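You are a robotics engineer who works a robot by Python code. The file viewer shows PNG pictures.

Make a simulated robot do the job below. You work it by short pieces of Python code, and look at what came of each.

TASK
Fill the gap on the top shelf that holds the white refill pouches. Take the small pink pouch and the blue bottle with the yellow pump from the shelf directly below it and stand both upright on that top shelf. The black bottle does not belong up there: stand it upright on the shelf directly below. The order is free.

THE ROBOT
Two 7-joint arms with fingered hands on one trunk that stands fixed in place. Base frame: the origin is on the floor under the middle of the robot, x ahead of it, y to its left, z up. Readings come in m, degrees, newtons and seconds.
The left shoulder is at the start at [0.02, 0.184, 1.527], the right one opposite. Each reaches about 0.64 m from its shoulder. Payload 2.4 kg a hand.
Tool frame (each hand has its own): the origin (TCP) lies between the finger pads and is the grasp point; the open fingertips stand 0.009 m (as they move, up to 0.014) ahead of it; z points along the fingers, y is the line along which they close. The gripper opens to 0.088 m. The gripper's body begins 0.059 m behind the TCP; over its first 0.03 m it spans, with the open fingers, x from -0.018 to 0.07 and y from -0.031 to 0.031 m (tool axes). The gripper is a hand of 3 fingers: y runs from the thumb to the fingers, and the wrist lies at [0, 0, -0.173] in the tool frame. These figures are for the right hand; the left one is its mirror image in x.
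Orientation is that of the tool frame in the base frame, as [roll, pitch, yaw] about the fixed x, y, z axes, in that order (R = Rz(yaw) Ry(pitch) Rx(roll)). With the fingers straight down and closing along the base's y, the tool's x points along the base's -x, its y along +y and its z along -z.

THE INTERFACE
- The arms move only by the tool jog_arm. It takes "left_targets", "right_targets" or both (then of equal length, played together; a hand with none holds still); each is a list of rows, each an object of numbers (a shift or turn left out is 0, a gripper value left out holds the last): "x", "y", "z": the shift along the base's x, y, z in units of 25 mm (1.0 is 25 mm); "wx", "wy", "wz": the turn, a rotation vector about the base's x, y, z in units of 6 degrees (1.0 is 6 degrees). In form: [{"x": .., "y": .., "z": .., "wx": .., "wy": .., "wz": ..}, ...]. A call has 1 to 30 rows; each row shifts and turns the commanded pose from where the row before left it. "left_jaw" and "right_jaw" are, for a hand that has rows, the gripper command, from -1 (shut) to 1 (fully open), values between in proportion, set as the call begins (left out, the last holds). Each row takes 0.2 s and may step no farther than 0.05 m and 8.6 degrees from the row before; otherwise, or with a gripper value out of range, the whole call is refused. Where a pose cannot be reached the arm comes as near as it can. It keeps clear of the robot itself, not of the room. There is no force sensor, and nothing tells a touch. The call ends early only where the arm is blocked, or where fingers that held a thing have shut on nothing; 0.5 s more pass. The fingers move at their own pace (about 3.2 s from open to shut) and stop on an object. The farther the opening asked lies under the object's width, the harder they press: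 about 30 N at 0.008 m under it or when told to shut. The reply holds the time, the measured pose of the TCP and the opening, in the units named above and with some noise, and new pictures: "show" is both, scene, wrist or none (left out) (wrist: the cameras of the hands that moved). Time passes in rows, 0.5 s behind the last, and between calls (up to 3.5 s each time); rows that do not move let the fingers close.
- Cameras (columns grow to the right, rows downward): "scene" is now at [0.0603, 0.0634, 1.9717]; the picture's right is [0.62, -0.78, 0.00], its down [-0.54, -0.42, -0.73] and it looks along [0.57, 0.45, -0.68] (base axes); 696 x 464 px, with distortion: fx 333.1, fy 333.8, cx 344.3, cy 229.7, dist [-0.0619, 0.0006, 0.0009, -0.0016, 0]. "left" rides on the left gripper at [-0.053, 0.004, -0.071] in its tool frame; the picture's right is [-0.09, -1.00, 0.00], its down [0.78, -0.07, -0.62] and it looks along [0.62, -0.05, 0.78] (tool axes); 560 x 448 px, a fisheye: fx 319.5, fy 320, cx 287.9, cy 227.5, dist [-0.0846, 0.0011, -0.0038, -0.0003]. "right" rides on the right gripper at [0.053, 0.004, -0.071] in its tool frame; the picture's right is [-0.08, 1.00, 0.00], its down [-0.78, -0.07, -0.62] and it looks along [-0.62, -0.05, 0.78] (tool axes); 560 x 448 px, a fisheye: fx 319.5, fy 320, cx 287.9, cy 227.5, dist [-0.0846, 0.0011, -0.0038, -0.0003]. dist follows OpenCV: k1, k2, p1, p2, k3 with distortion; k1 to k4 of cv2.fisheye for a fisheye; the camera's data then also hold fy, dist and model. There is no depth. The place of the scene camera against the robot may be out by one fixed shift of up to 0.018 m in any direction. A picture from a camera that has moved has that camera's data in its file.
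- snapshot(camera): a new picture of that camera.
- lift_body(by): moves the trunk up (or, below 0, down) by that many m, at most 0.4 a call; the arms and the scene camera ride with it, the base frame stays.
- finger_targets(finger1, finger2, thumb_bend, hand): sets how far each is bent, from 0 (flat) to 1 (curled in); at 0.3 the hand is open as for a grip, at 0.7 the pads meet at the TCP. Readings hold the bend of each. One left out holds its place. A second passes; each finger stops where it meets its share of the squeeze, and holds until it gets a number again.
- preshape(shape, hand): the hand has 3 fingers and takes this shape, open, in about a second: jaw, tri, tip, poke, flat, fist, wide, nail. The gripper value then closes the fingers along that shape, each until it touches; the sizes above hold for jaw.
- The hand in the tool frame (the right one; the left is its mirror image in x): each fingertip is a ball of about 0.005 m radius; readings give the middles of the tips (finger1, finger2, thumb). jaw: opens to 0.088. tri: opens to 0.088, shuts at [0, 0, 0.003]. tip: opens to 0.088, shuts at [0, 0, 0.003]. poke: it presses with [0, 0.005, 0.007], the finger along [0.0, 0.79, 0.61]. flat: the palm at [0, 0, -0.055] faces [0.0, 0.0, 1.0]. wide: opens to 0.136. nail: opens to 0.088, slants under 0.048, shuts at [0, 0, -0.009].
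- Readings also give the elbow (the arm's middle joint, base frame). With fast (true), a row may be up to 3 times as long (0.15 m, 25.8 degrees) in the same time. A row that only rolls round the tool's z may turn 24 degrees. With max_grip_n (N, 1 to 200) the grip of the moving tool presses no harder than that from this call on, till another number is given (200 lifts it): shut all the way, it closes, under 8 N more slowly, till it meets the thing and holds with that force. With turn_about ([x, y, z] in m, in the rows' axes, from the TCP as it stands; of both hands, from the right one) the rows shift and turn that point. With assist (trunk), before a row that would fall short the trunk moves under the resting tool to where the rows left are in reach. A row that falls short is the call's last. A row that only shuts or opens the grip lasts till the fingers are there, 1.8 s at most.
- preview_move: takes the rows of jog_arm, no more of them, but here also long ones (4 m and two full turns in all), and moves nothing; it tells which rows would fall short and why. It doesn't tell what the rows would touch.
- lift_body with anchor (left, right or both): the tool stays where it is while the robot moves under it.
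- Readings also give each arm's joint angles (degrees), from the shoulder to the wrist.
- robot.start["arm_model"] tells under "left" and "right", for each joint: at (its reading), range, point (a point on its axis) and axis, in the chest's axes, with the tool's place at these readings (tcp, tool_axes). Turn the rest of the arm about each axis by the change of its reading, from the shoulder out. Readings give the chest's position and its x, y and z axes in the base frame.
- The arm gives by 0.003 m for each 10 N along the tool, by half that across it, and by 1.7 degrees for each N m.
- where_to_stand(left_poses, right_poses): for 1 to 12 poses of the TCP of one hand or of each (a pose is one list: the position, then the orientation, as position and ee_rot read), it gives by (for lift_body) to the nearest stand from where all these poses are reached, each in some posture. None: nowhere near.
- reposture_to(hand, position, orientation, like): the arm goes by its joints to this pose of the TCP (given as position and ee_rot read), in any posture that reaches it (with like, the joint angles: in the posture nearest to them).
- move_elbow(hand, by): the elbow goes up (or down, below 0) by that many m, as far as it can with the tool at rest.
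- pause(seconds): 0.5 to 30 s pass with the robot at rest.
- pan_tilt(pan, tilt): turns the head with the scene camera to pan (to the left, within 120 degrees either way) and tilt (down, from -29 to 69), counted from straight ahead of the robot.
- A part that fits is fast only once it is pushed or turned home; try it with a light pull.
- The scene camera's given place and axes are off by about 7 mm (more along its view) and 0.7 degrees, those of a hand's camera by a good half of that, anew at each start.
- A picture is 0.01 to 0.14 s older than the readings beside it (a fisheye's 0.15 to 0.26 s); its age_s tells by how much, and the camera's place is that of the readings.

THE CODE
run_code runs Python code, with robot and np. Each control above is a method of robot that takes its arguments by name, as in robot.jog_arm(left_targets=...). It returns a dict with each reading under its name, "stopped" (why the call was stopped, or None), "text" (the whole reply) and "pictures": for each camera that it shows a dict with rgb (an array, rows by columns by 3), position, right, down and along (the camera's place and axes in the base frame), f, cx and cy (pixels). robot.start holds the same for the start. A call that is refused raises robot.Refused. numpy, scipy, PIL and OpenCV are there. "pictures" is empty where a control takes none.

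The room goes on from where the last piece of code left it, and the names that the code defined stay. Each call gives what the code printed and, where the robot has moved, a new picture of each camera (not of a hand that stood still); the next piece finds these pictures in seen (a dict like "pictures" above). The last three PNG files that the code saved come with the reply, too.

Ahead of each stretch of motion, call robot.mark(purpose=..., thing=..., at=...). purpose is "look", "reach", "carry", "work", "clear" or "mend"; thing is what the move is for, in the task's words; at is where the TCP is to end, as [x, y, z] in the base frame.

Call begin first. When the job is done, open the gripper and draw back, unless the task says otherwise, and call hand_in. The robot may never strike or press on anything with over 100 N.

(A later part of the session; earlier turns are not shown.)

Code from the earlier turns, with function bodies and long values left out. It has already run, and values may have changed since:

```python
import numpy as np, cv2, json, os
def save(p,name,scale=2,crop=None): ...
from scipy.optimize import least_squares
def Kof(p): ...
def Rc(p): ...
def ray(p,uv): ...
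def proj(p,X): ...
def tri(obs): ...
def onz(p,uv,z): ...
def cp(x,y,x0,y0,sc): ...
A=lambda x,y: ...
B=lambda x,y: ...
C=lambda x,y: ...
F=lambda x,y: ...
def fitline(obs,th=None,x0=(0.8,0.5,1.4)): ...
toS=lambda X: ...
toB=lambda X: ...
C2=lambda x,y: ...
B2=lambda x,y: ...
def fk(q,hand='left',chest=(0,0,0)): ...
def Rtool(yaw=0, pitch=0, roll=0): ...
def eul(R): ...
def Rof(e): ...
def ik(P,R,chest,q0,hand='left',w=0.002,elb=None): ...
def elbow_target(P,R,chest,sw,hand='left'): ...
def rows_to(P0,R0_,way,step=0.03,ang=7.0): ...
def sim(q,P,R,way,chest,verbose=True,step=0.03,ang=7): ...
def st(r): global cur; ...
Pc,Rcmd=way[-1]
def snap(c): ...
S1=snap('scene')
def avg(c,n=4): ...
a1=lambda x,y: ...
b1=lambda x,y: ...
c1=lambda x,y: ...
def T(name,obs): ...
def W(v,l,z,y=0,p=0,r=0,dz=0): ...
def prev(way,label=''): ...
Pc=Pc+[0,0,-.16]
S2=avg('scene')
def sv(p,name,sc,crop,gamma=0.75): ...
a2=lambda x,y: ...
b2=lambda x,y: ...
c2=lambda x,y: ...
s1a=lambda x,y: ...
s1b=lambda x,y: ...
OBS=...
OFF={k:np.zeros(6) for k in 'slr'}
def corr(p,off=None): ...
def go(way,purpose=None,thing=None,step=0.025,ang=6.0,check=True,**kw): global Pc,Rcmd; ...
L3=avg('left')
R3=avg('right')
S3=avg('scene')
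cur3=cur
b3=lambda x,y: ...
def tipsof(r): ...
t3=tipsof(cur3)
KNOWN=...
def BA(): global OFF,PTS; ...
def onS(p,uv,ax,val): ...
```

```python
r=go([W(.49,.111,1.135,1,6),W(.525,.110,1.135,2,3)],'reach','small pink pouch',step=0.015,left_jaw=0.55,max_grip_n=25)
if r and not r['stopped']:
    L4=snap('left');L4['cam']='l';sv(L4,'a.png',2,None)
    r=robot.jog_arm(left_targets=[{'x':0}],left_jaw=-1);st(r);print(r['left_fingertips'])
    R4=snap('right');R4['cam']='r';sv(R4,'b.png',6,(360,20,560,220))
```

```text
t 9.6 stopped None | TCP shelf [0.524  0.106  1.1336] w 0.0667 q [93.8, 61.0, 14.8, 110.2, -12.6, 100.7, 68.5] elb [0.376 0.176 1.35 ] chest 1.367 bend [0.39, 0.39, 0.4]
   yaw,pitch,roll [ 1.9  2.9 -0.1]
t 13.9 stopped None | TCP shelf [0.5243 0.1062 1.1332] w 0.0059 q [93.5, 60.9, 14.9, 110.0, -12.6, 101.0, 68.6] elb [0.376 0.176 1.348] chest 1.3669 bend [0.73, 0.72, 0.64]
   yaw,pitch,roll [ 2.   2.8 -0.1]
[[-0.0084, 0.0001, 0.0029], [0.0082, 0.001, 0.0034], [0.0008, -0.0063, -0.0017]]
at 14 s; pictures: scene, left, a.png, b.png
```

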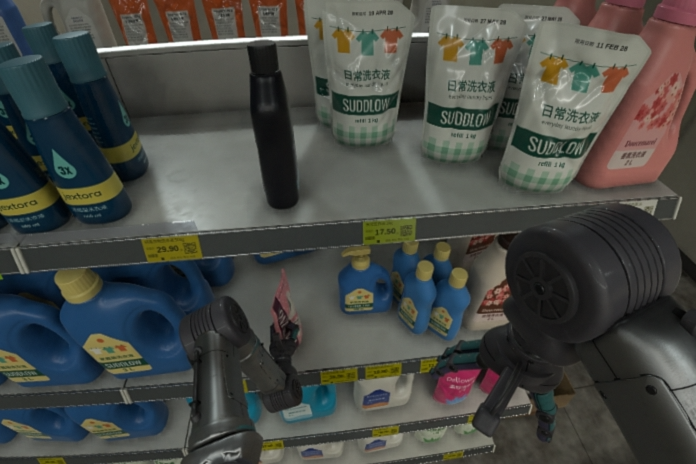

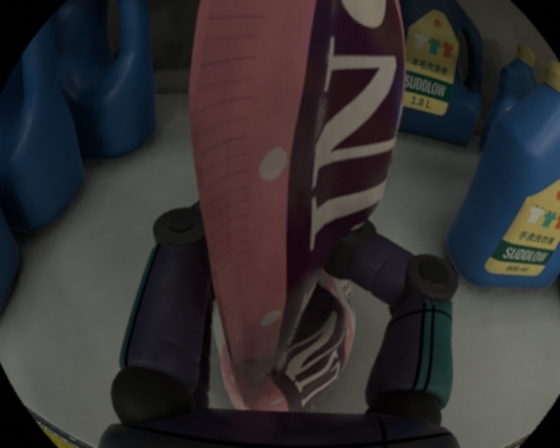

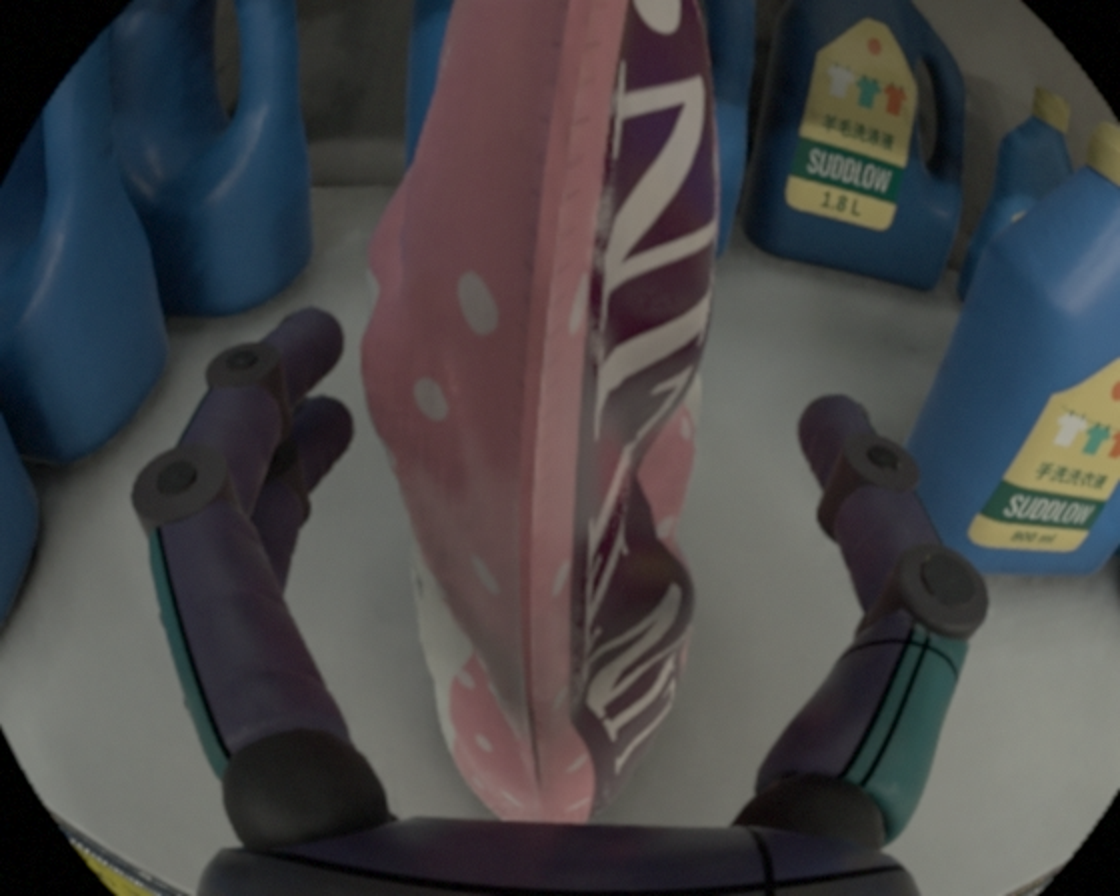

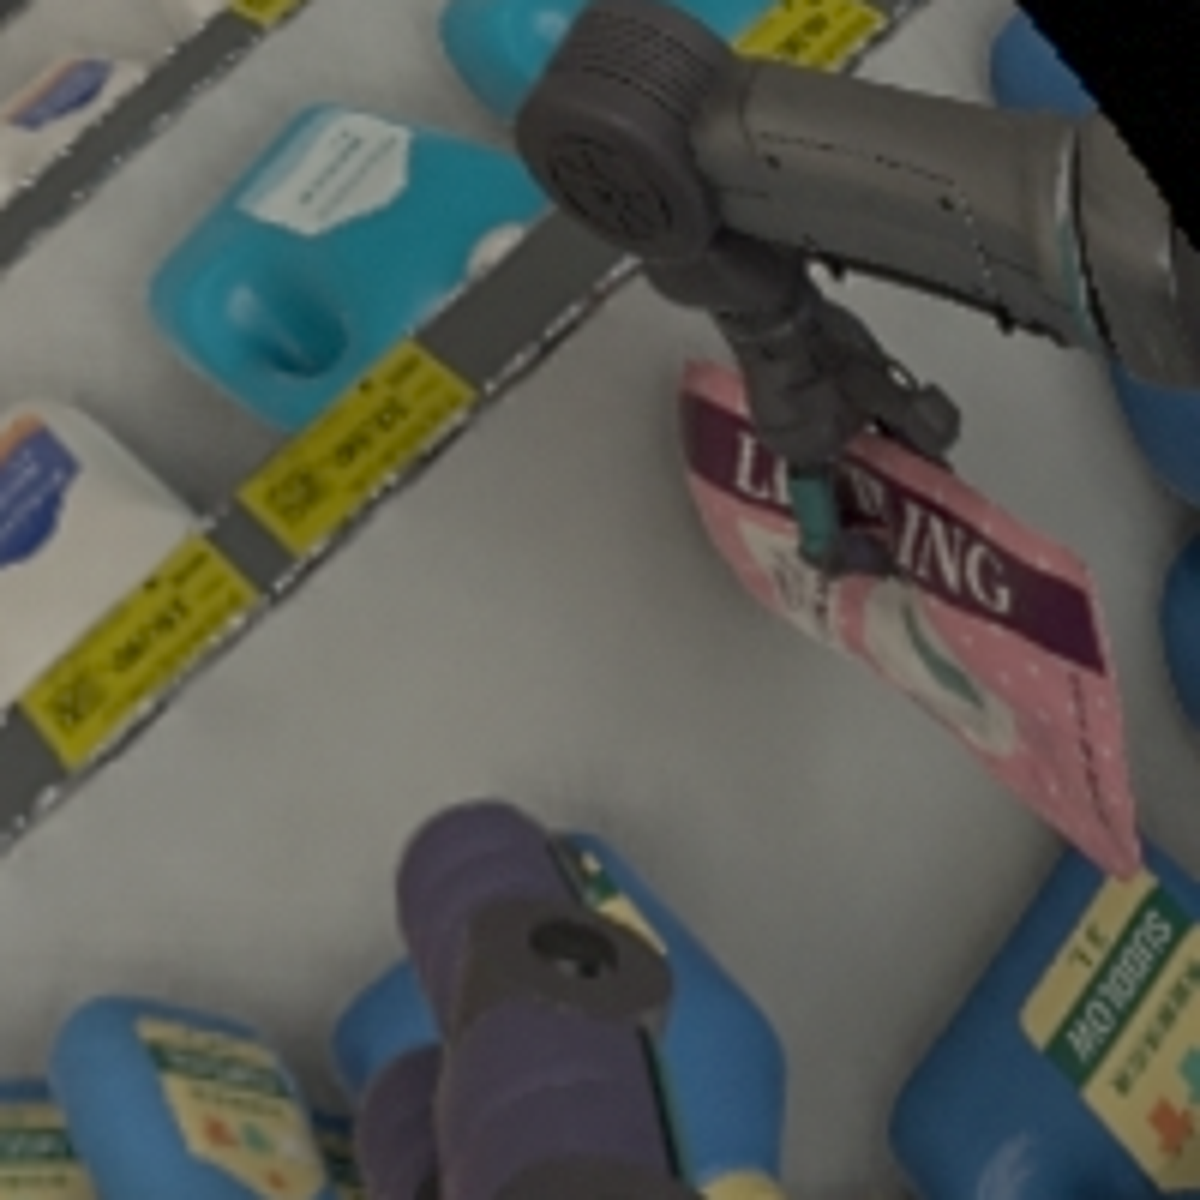

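```python
def sync():
    global Pc,Rcmd
    Pc=np.array(cur['left_position']);Rcmd=Rof(cur['left_ee_rot'])
sync();graspP=toS(Pc)
S4=snap('scene');S4['cam']='s'
r=go([W(.522,.107,1.165,2,3)],'carry','small pink pouch',step=0.011)
R5=avg('right');R5['cam']='r';S5=avg('scene');S5['cam']='s';cur5=cur
sv(R5,'a.png',6,(360,20,560,220));sv(S4,'b.png',8,(220,250,340,380));sv(S5,'c.png',8,(220,250,340,380))
```

```text
t 18.7 stopped None | TCP shelf [0.5225 0.1101 1.167 ] w 0.0026 q [109.4, 67.0, 6.4, 118.8, -15.6, 99.6, 61.1] elb [0.369 0.203 1.372] chest 1.3669 bend [0.72, 0.72, 0.65]
   yaw,pitch,roll [1.9 3.2 0.1]
at 19 s; pictures: scene, left, a.png, b.png, c.png
```

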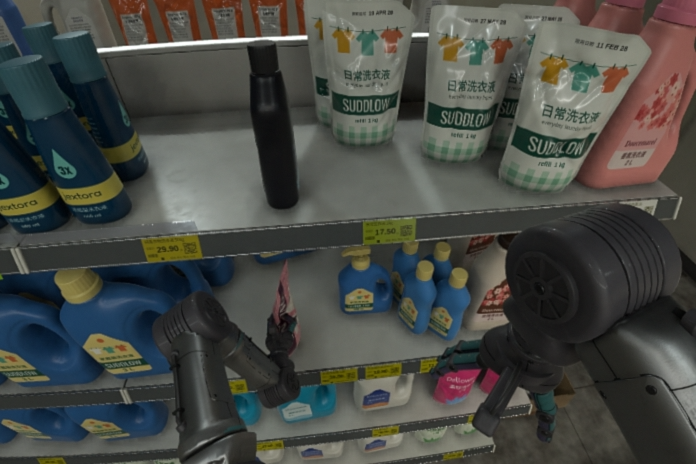

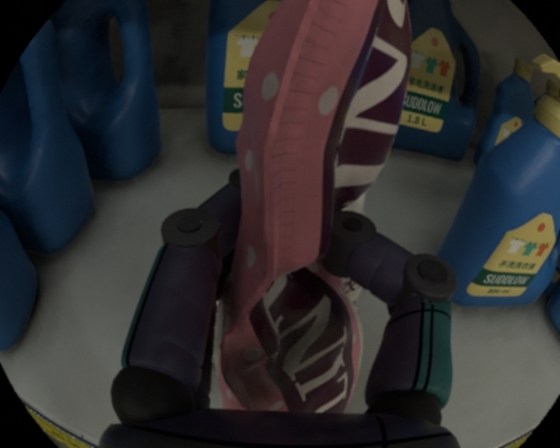

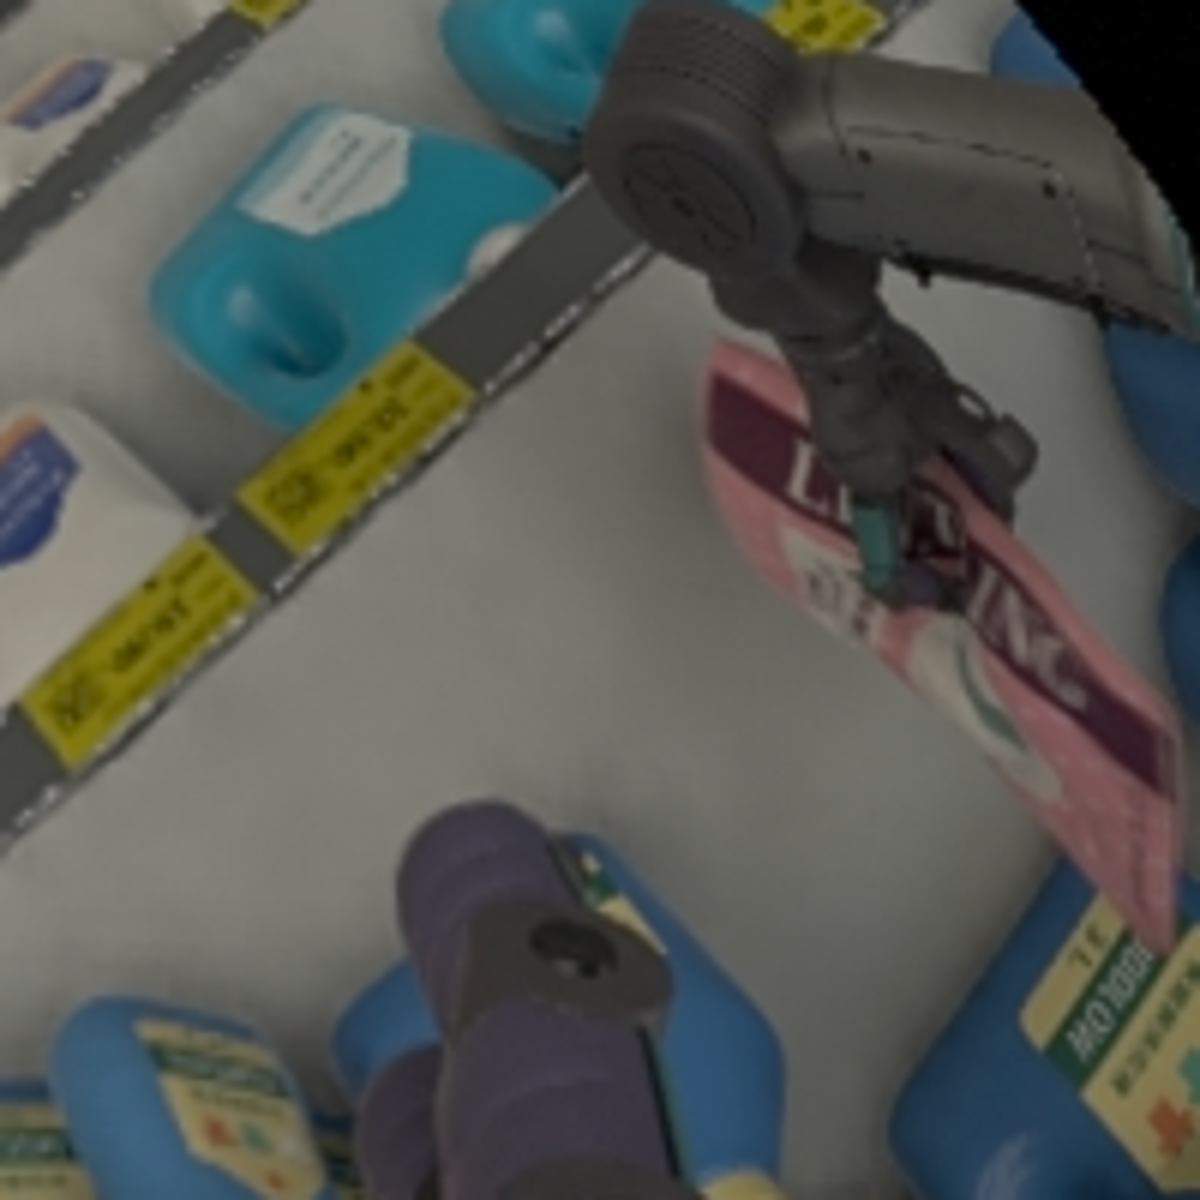

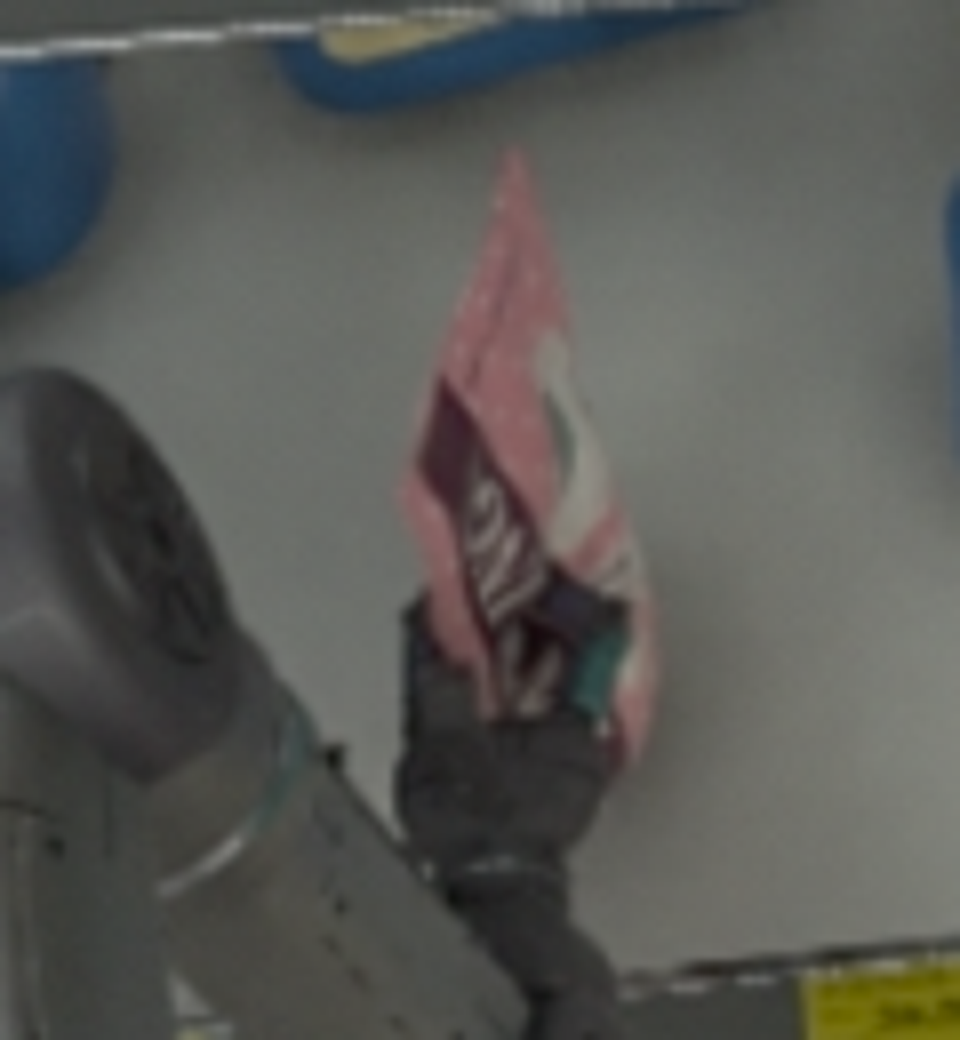

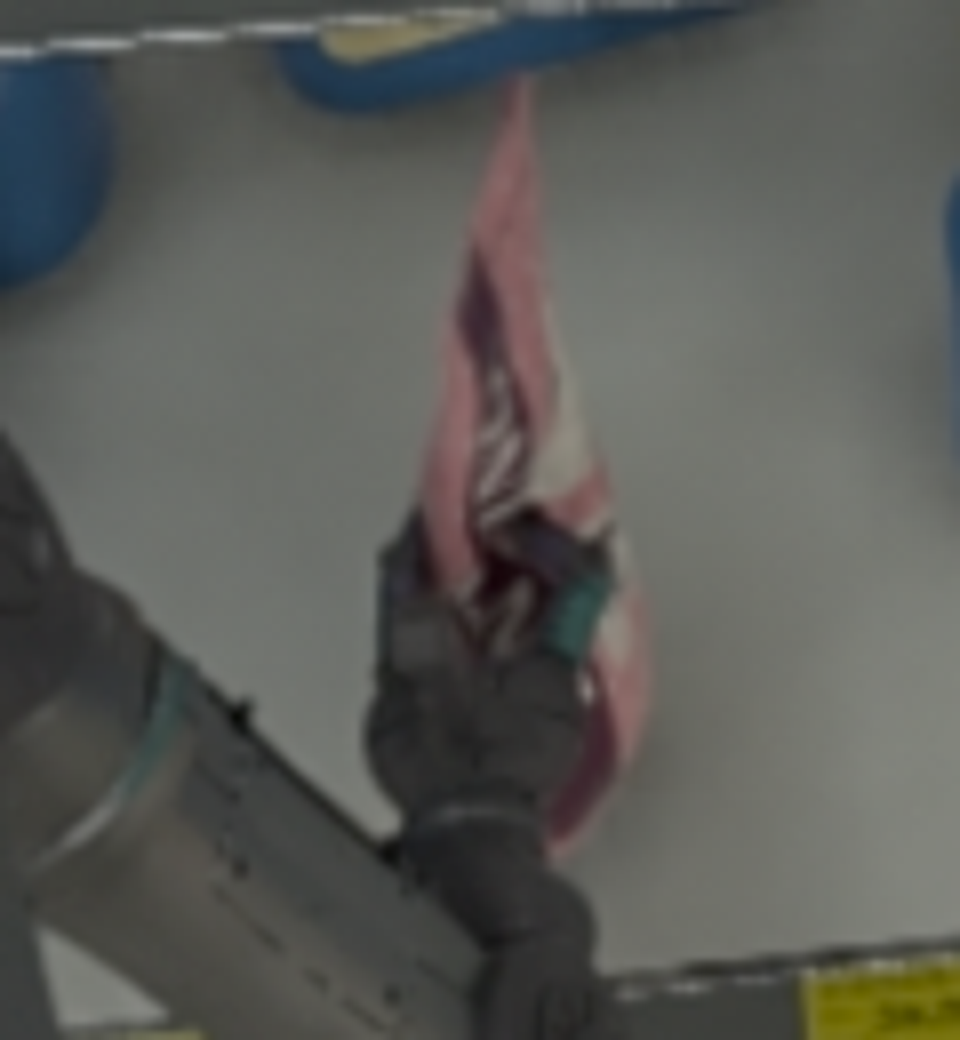

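```python
def TC(name,obs): return T(name,[(corr(p),uv) for p,uv in obs])
s5=lambda x,y:cp(x,y,220,250,8)
print('TCP',toS(cur['left_position']))
TC('near bottom',[(R5,b3(722,338)),(S5,s5(552,862))])
TC('far top',[(R5,b3(1165,955)),(S5,s5(523,70))])
TC('band far',[(R5,b3(1178,805)),(S5,s5(476,240))])
print('before lift')
TC('far top',[(R4,b3(1138,885)),(S4,s5(515,145))])
TC('band far',[(R4,b3(1108,677)),(S4,s5(442,372))])
TC('near top',[(R4,b3(1080,552)),(S4,s5(396,490))])
print(onS(R4,b3(690,360),1,.104))
print('near edge',[onS(R5,b3(*q),1,l) for q,l in [((722,338),.108),((940,455),.115),((1170,700),.105),((1165,955),.10)]])
print('far sil',[onS(R5,b3(*q),1,.1) for q in [(1070,865),(980,765),(890,675)]])
```

```text
TCP [0.5225 0.1101 1.167 ]
near bottom [0.441  0.0954 1.1033] [0.0036 0.0036]
far top [0.6003 0.0881 1.2552] [0.0013 0.0013]
band far [0.5177 0.0934 1.2852] [0.0006 0.0006]
before lift
far top [0.5829 0.0916 1.243 ] [0.002 0.002]
band far [0.5089 0.1072 1.2438] [0.0007 0.0007]
near top [0.478  0.1188 1.2366] [0.0019 0.0019]
[0.4736 0.104  1.039 ]
near edge [array([0.4556, 0.108 , 1.0726]), array([0.4658, 0.115 , 1.179 ]), array([0.4906, 0.105 , 1.2819]), array([0.627 , 0.1   , 1.2345])]
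far sil [array([0.6313, 0.1   , 1.1748]), array([0.6178, 0.1   , 1.124 ]), array([0.6055, 0.1   , 1.0713])]
at 19 s; pictures: none, as the robot has not moved
```

```python
print('guard',onS(S2,c2(572,983),0,.497),onS(S2,c2(590,1030),0,.497))
print('teal',[onS(S2,F(*q),2,1.449) for q in [(262,415),(225,443),(297,330)]], 'flag',onS(S1,F(108,660),0,.47))
sync();d=1.367-1.615
for v,l,y in ((.37,.315,0),(.375,.345,12),(.38,.375,25),(.37,.28,-12)):
  for pt in (3,-5):
    prev([W(.46,.14,1.18,2,3),W(v,l,1.21,y,3),W(v,l,1.63,y,pt,dz=d),W(.46,.27,1.63,0,pt,dz=d),W(.63,.225,1.62,0,pt,dz=d),W(.60,.225,1.56,0,pt,dz=d),W(.52,.225,1.56,0,pt,dz=d),W(.515,.065,1.58,0,10,dz=d)],(v,l,y,pt))
```

```text
guard [0.497  0.1993 1.4681] [0.497  0.1996 1.4482]
teal [array([0.5698, 0.332 , 1.449 ]), array([0.5349, 0.3506, 1.449 ]), array([0.7097, 0.3472, 1.449 ])] flag [0.47   0.5437 1.3989]
(0.37, 0.315, 0, 3) left hand would fall short: row 4, 5, 6, 7, 8 (row 4: joint 2, 6 at its end (1 is at the shoulder); short by 0.09 m and 0.0 degrees; another posture of the arm reaches the last pose; with assist the robot looks for a place from which the rows are in reach)
(0.37, 0.315, 0, -5) left hand would fall short: row 4, 5, 6 (row 4: joint 2, 4, 6 at its end (1 is at the shoulder); short by 0.068 m and 0.0 degrees; another posture of the arm reaches the last pose; with assist the robot looks for a place from which the rows are in reach)
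(0.375, 0.345, 12, 3) left hand would fall short: row 4, 5, 6, 7, 8 (row 4: joint 2, 4, 6 at its end (1 is at the shoulder); short by 0.077 m and 8.0 degrees; another posture of the arm reaches the last pose; with assist the robot looks for a place from which the rows are in reach)
(0.375, 0.345, 12, -5) left hand would fall short: row 4, 5, 6 (row 4: joint 2, 4, 6 at its end (1 is at the shoulder); short by 0.064 m and 7.0 degrees; another posture of the arm reaches the last pose; with assist the robot looks for a place from which the rows are in reach)
(0.38, 0.375, 25, 3) every row is in reach
(0.38, 0.375, 25, -5) every row is in reach
(0.37, 0.28, -12, 3) left hand would fall short: row 3, 4, 5, 6, 7, 8 (row 3: joint 2, 6 at its end (1 is at the shoulder); short by 0.013 m and 0.0 degrees; another posture of the arm reaches the last pose; with assist the robot looks for a place from which the rows are in reach)
(0.37, 0.28, -12, -5) left hand would fall short: row 3, 4, 5, 6 (row 3: joint 2, 6 at its end (1 is at the shoulder); short by 0.005 m and 0.0 degrees; another posture of the arm reaches the last pose; with assist the robot looks for a place from which the rows are in reach)
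at 23 s; pictures: scene
```

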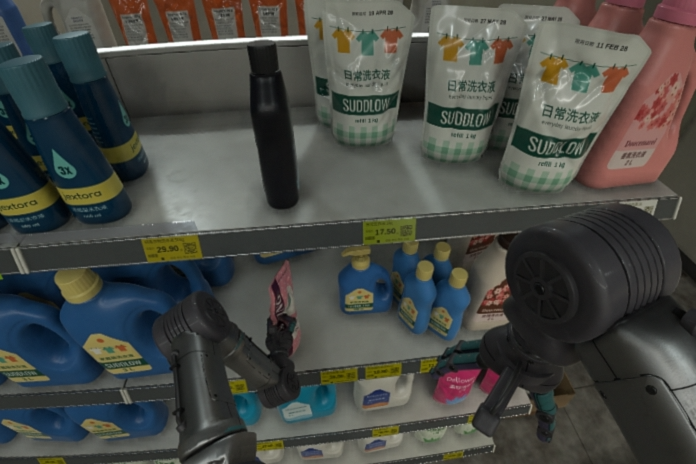

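```python
rr=robot.snapshot(camera='left');print(rr.keys());L6=rr['pictures']['left'];L6['cam']='l'
R6=avg('right');R6['cam']='r';S6=avg('scene');S6['cam']='s'
sv(R6,'a.png',6,(360,20,560,220));sv(L6,'b.png',2,None);sv(S6,'c.png',8,(220,250,340,380))
print(rr['text'])
```

```text
dict_keys(['stopped', 'text', 'taken', 'pictures'])
taken
at 27 s; pictures: a.png, b.png, c.png
```

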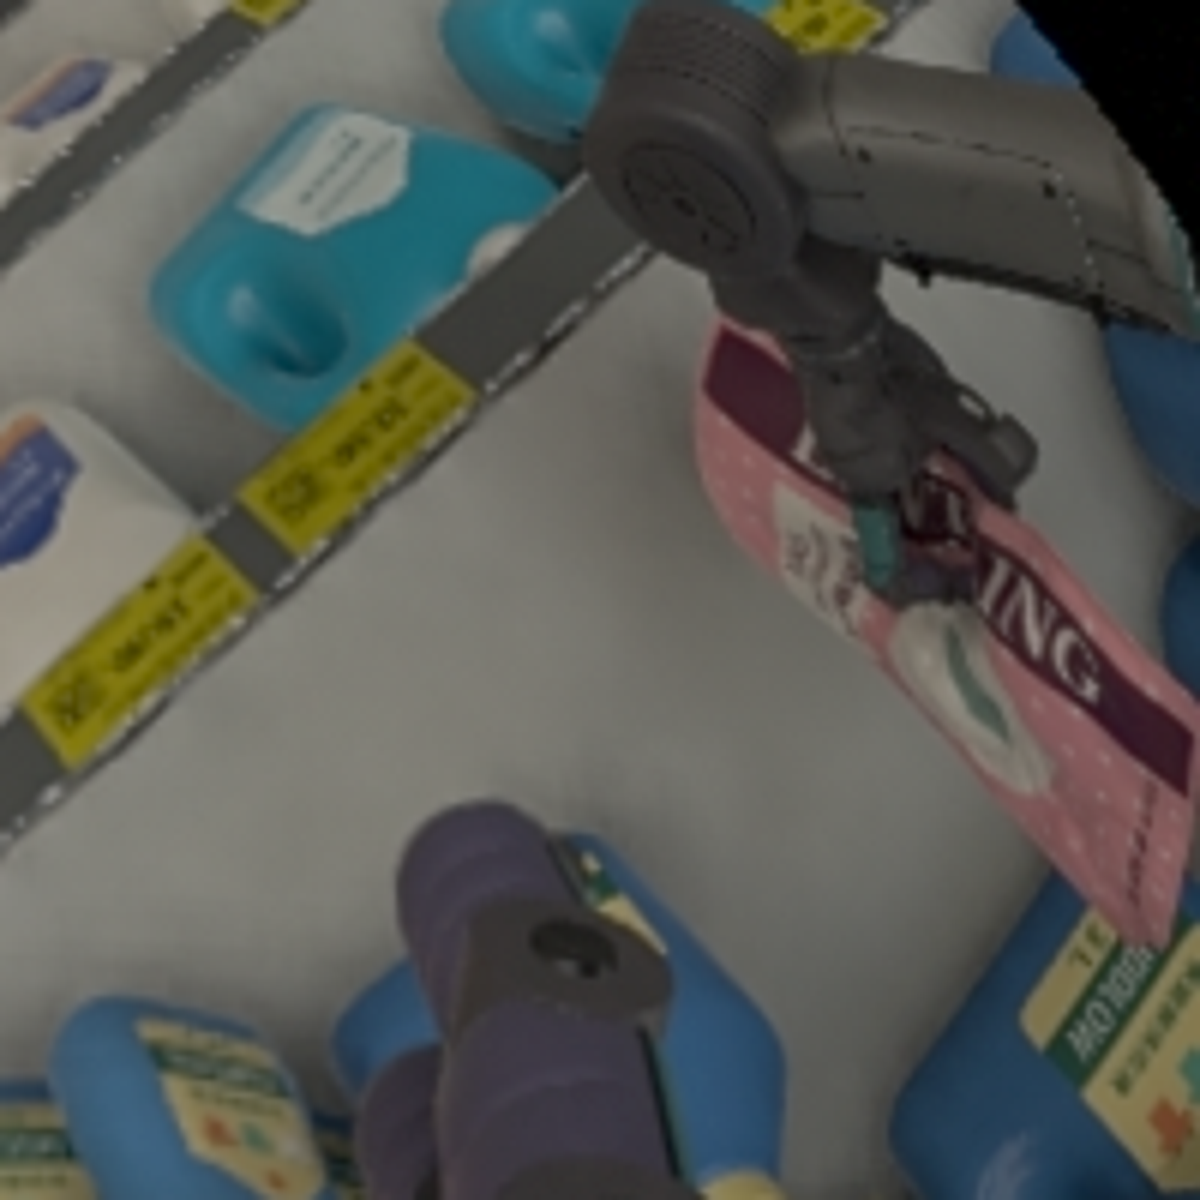

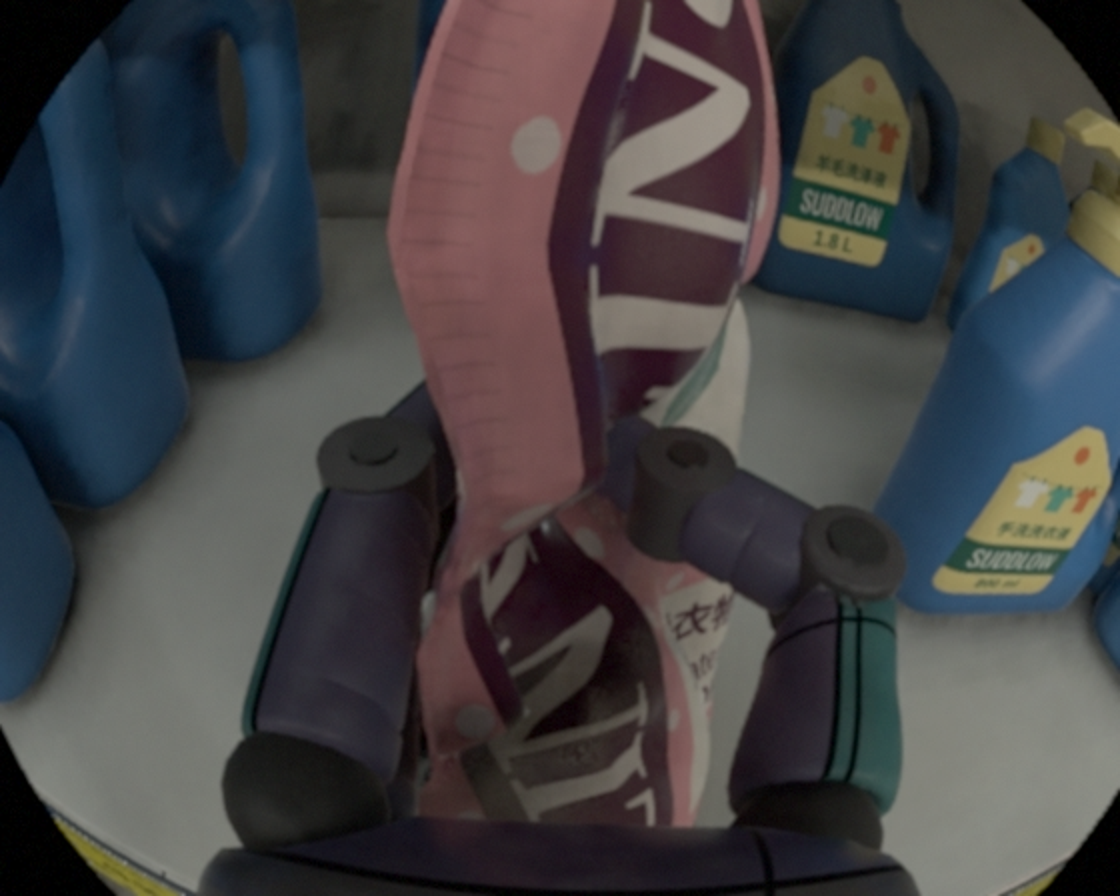

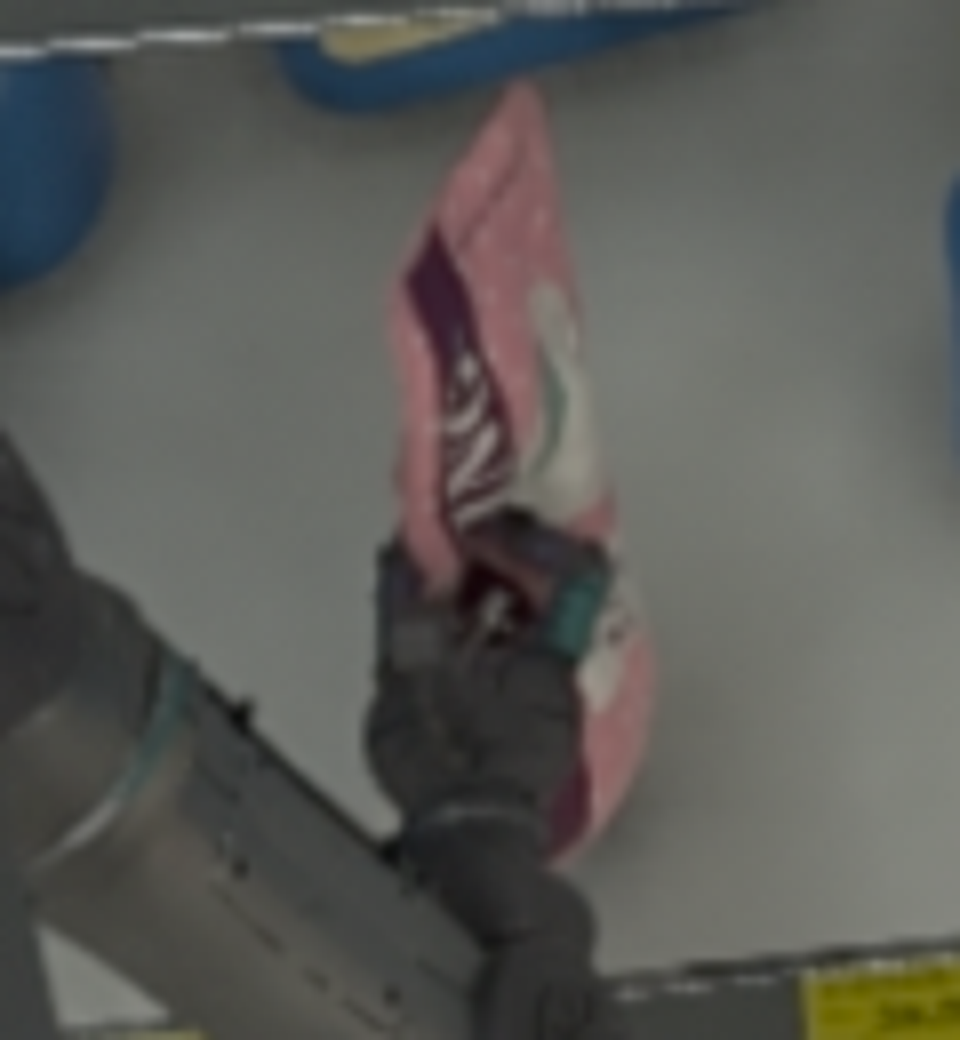

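```python
sync();d=1.367-1.615
def ok(way):
    t=robot.preview_move(left_targets=rows_to(Pc,Rcmd,way,step=1,ang=200))['text'];print(t.split('\n')[0][:160]);return 'every row is in reach' in t
chosen=None
for (l1,y1,z1),(l2,y2) in [((.33,30,1.20),(.41,38)),((.36,35,1.22),(.41,40)),((.40,38,1.23),(.415,42)),((.34,30,1.17),(.41,38)),((.41,45,1.22),(.42,48))]:
    out=[W(.44,.15,1.185,6,3),W(.37,.235,min(z1,1.195),18,3),W(.345,l1,z1,y1,3)]
    up=lambda d:[W(.35,l2,1.55,y2,3,dz=d),W(.36,l2,1.635,y2,3,dz=d),W(.42,.32,1.64,16,2,dz=d),W(.49,.25,1.64,2,0,dz=d),W(.63,.23,1.63,0,-5,dz=d)]
    if ok(out+up(d)): chosen=(out,up(0));break
if chosen:
    r=go(chosen[0],'carry','small pink pouch',step=0.022)
    if r and not r['stopped']:
        Sa=snap('scene');sv(Sa,'a.png',2,None)
        robot.mark(purpose='carry',thing='small pink pouch',at=list(map(float,Pc+[0,0,.248])))
        r=robot.lift_body(by=0.248);st(r);sync()
        Sb=snap('scene');sv(Sb,'b.png',2,None)
        if not r['stopped']:
            r=go(chosen[1],'carry','small pink pouch',step=0.024)
    R7=avg('right',2);R7['cam']='r';S7=avg('scene',2);S7['cam']='s';sv(S7,'c.png',2,None)
```

```text
left hand would fall short: row 2, 6, 7, 8 (row 2: joint 4 at its end (1 is at the shoulder); short by 0.039 m and 4.0 degrees; another posture of the arm reach
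left hand would fall short: row 2, 3, 6, 7, 8 (row 2: joint 4 at its end (1 is at the shoulder); short by 0.039 m and 4.0 degrees; another posture of the arm re
left hand would fall short: row 2, 3, 6, 7, 8 (row 2: joint 4 at its end (1 is at the shoulder); short by 0.039 m and 4.0 degrees; another posture of the arm re
left hand would fall short: row 6 (row 6: joint 4 at its end (1 is at the shoulder); short by 0.049 m and 9.0 degrees; another posture of the arm reaches the la
left hand would fall short: row 2, 6, 7, 8 (row 2: joint 4 at its end (1 is at the shoulder); short by 0.039 m and 4.0 degrees; another posture of the arm reach
at 31 s; pictures: scene
```

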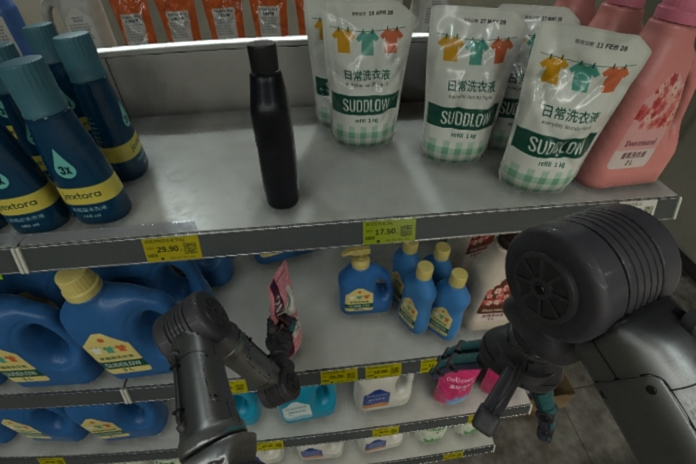

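```python
chosen=None
for e in (0,.01,.02):
    out=[W(.44,.15,1.175,6,3),W(.37,.235,1.17,18,3),W(.345,.34,1.17,30,3)]
    up=lambda d:[W(.355,.415+e,1.55,38,3,dz=d),W(.36,.415+e,1.635,36,3,dz=d),W(.435,.308+e,1.64,6,2,dz=d),W(.48+e,.255,1.64,0,0,dz=d),W(.63,.23,1.63,0,-5,dz=d)]
    if ok(out+up(d)): chosen=(out,up(0));break
if chosen:
    r=go(chosen[0],'carry','small pink pouch',step=0.022)
    if r and not r['stopped']:
        Sa=snap('scene');sv(Sa,'a.png',2,None)
        robot.mark(purpose='carry',thing='small pink pouch',at=list(map(float,Pc+[0,0,.248])))
        r=robot.lift_body(by=0.248);st(r);sync()
        Sb=snap('scene');sv(Sb,'b.png',2,None)
        if not r['stopped']:
            r=go(chosen[1],'carry','small pink pouch',step=0.027)
    R7=avg('right',2);R7['cam']='r';S7=avg('scene',2);S7['cam']='s';sv(S7,'c.png',2,None)
```

```text
left hand would fall short: row 6, 7, 8 (row 6: joint 2, 6 at its end (1 is at the shoulder); short by 0.028 m and 7.0 degrees; another posture of the arm reach
left hand would fall short: row 6, 7, 8 (row 6: joint 2, 6 at its end (1 is at the shoulder); short by 0.012 m and 2.0 degrees; another posture of the arm reach
left hand would fall short: row 7, 8 (row 7: joint 2, 6 at its end (1 is at the shoulder); short by 0.092 m and 6.0 degrees; another posture of the arm reaches
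at 35 s; pictures: scene
```

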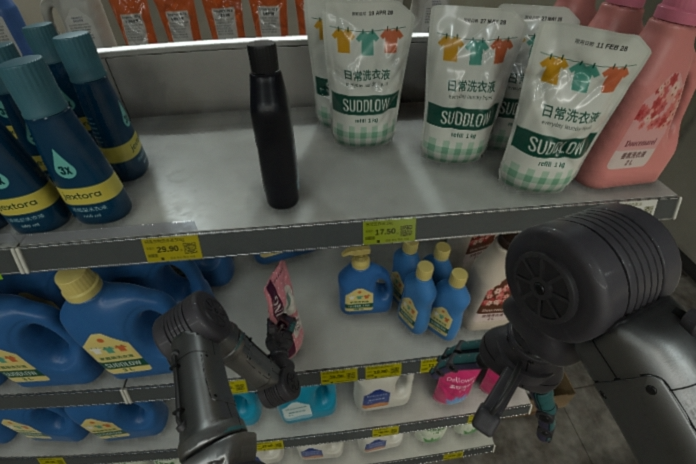

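```python
def WW(psi,rad,z,y,p=3,dz=0):
    w=np.array([.143+rad*np.cos(np.radians(psi)),.117+rad*np.sin(np.radians(psi))]);c=.173*np.cos(np.radians(p))
    return W(w[0]+c*np.cos(np.radians(y)),w[1]+c*np.sin(np.radians(y)),z,y,p,dz=dz)
chosen=None
for psi,rad,y in [(48,.205,54),(52,.205,50),(48,.215,56),(42,.205,60),(56,.205,45),(56,.215,45),(60,.205,38)]:
    up=lambda d:[WW(psi+6,rad-.03,1.50,y-5,dz=d),WW(psi,rad,1.61,y,dz=d),WW(min(psi,46),rad-.003,1.64,14,2,dz=d),W(.50,.245,1.64,0,0,dz=d),W(.63,.23,1.63,0,-5,dz=d)]
    if ok(out+up(d)): chosen=(out,up(0));print(psi,rad,y,[toS(w[0]) for w in up(0)]);break
if chosen:
    r=go(chosen[0],'carry','small pink pouch',step=0.022)
    if r and not r['stopped']:
        Sa=snap('scene');sv(Sa,'a.png',2,None)
        robot.mark(purpose='carry',thing='small pink pouch',at=list(map(float,Pc+[0,0,.248])))
        r=robot.lift_body(by=0.248);st(r);sync()
        Sb=snap('scene');sv(Sb,'b.png',2,None)
        if not r['stopped']:
            r=go(chosen[1],'carry','small pink pouch',step=0.027)
    R7=avg('right',2);R7['cam']='r';S7=avg('scene',2);S7['cam']='s';sv(S7,'c.png',2,None)
```

```text
every row is in reach
48 0.205 54 [array([0.3592, 0.389 , 1.5   ]), array([0.3817, 0.4091, 1.61  ]), array([0.4511, 0.3041, 1.64  ]), array([0.5  , 0.245, 1.64 ]), array([0.63, 0.23, 1.63])]
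t 42.8 stopped None | TCP shelf [0.3446 0.338  1.1689] w 0.0016 q [79.3, 132.0, 20.2, 131.4, -53.4, 97.7, 55.3] elb [0.16  0.354 1.37 ] chest 1.3654 bend [0.7, 0.69, 0.66]
   yaw,pitch,roll [29.9  2.8  0.2]
t 46.3 stopped None | TCP shelf [0.3454 0.3391 1.4151] w 0.0016 q [80.0, 131.8, 19.5, 130.9, -53.6, 97.8, 55.5] elb [0.161 0.357 1.619] chest 1.6165 bend [0.7, 0.69, 0.66]
   yaw,pitch,roll [29.9  2.8  0.2]
NOT MOVED left hand would fall short: row 8, 9, 10, 11, 12, 13, 14, 15, 16, 17 (row 8: joint 2, 4 at its end (1 is at the shoulder); short by 0.017 m and 1.0 degrees; another posture of the arm reaches the last pose; with assist the robot looks for a place from which the rows are in reach)
left fingertips at the last pose, as now bent (base frame): [[0.289, 0.61, 1.641], [0.288, 0.612, 1.624], [0.286, 0.6, 1.632]]
at 47 s; pictures: scene, right, left, a.png, b.png, c.png
```

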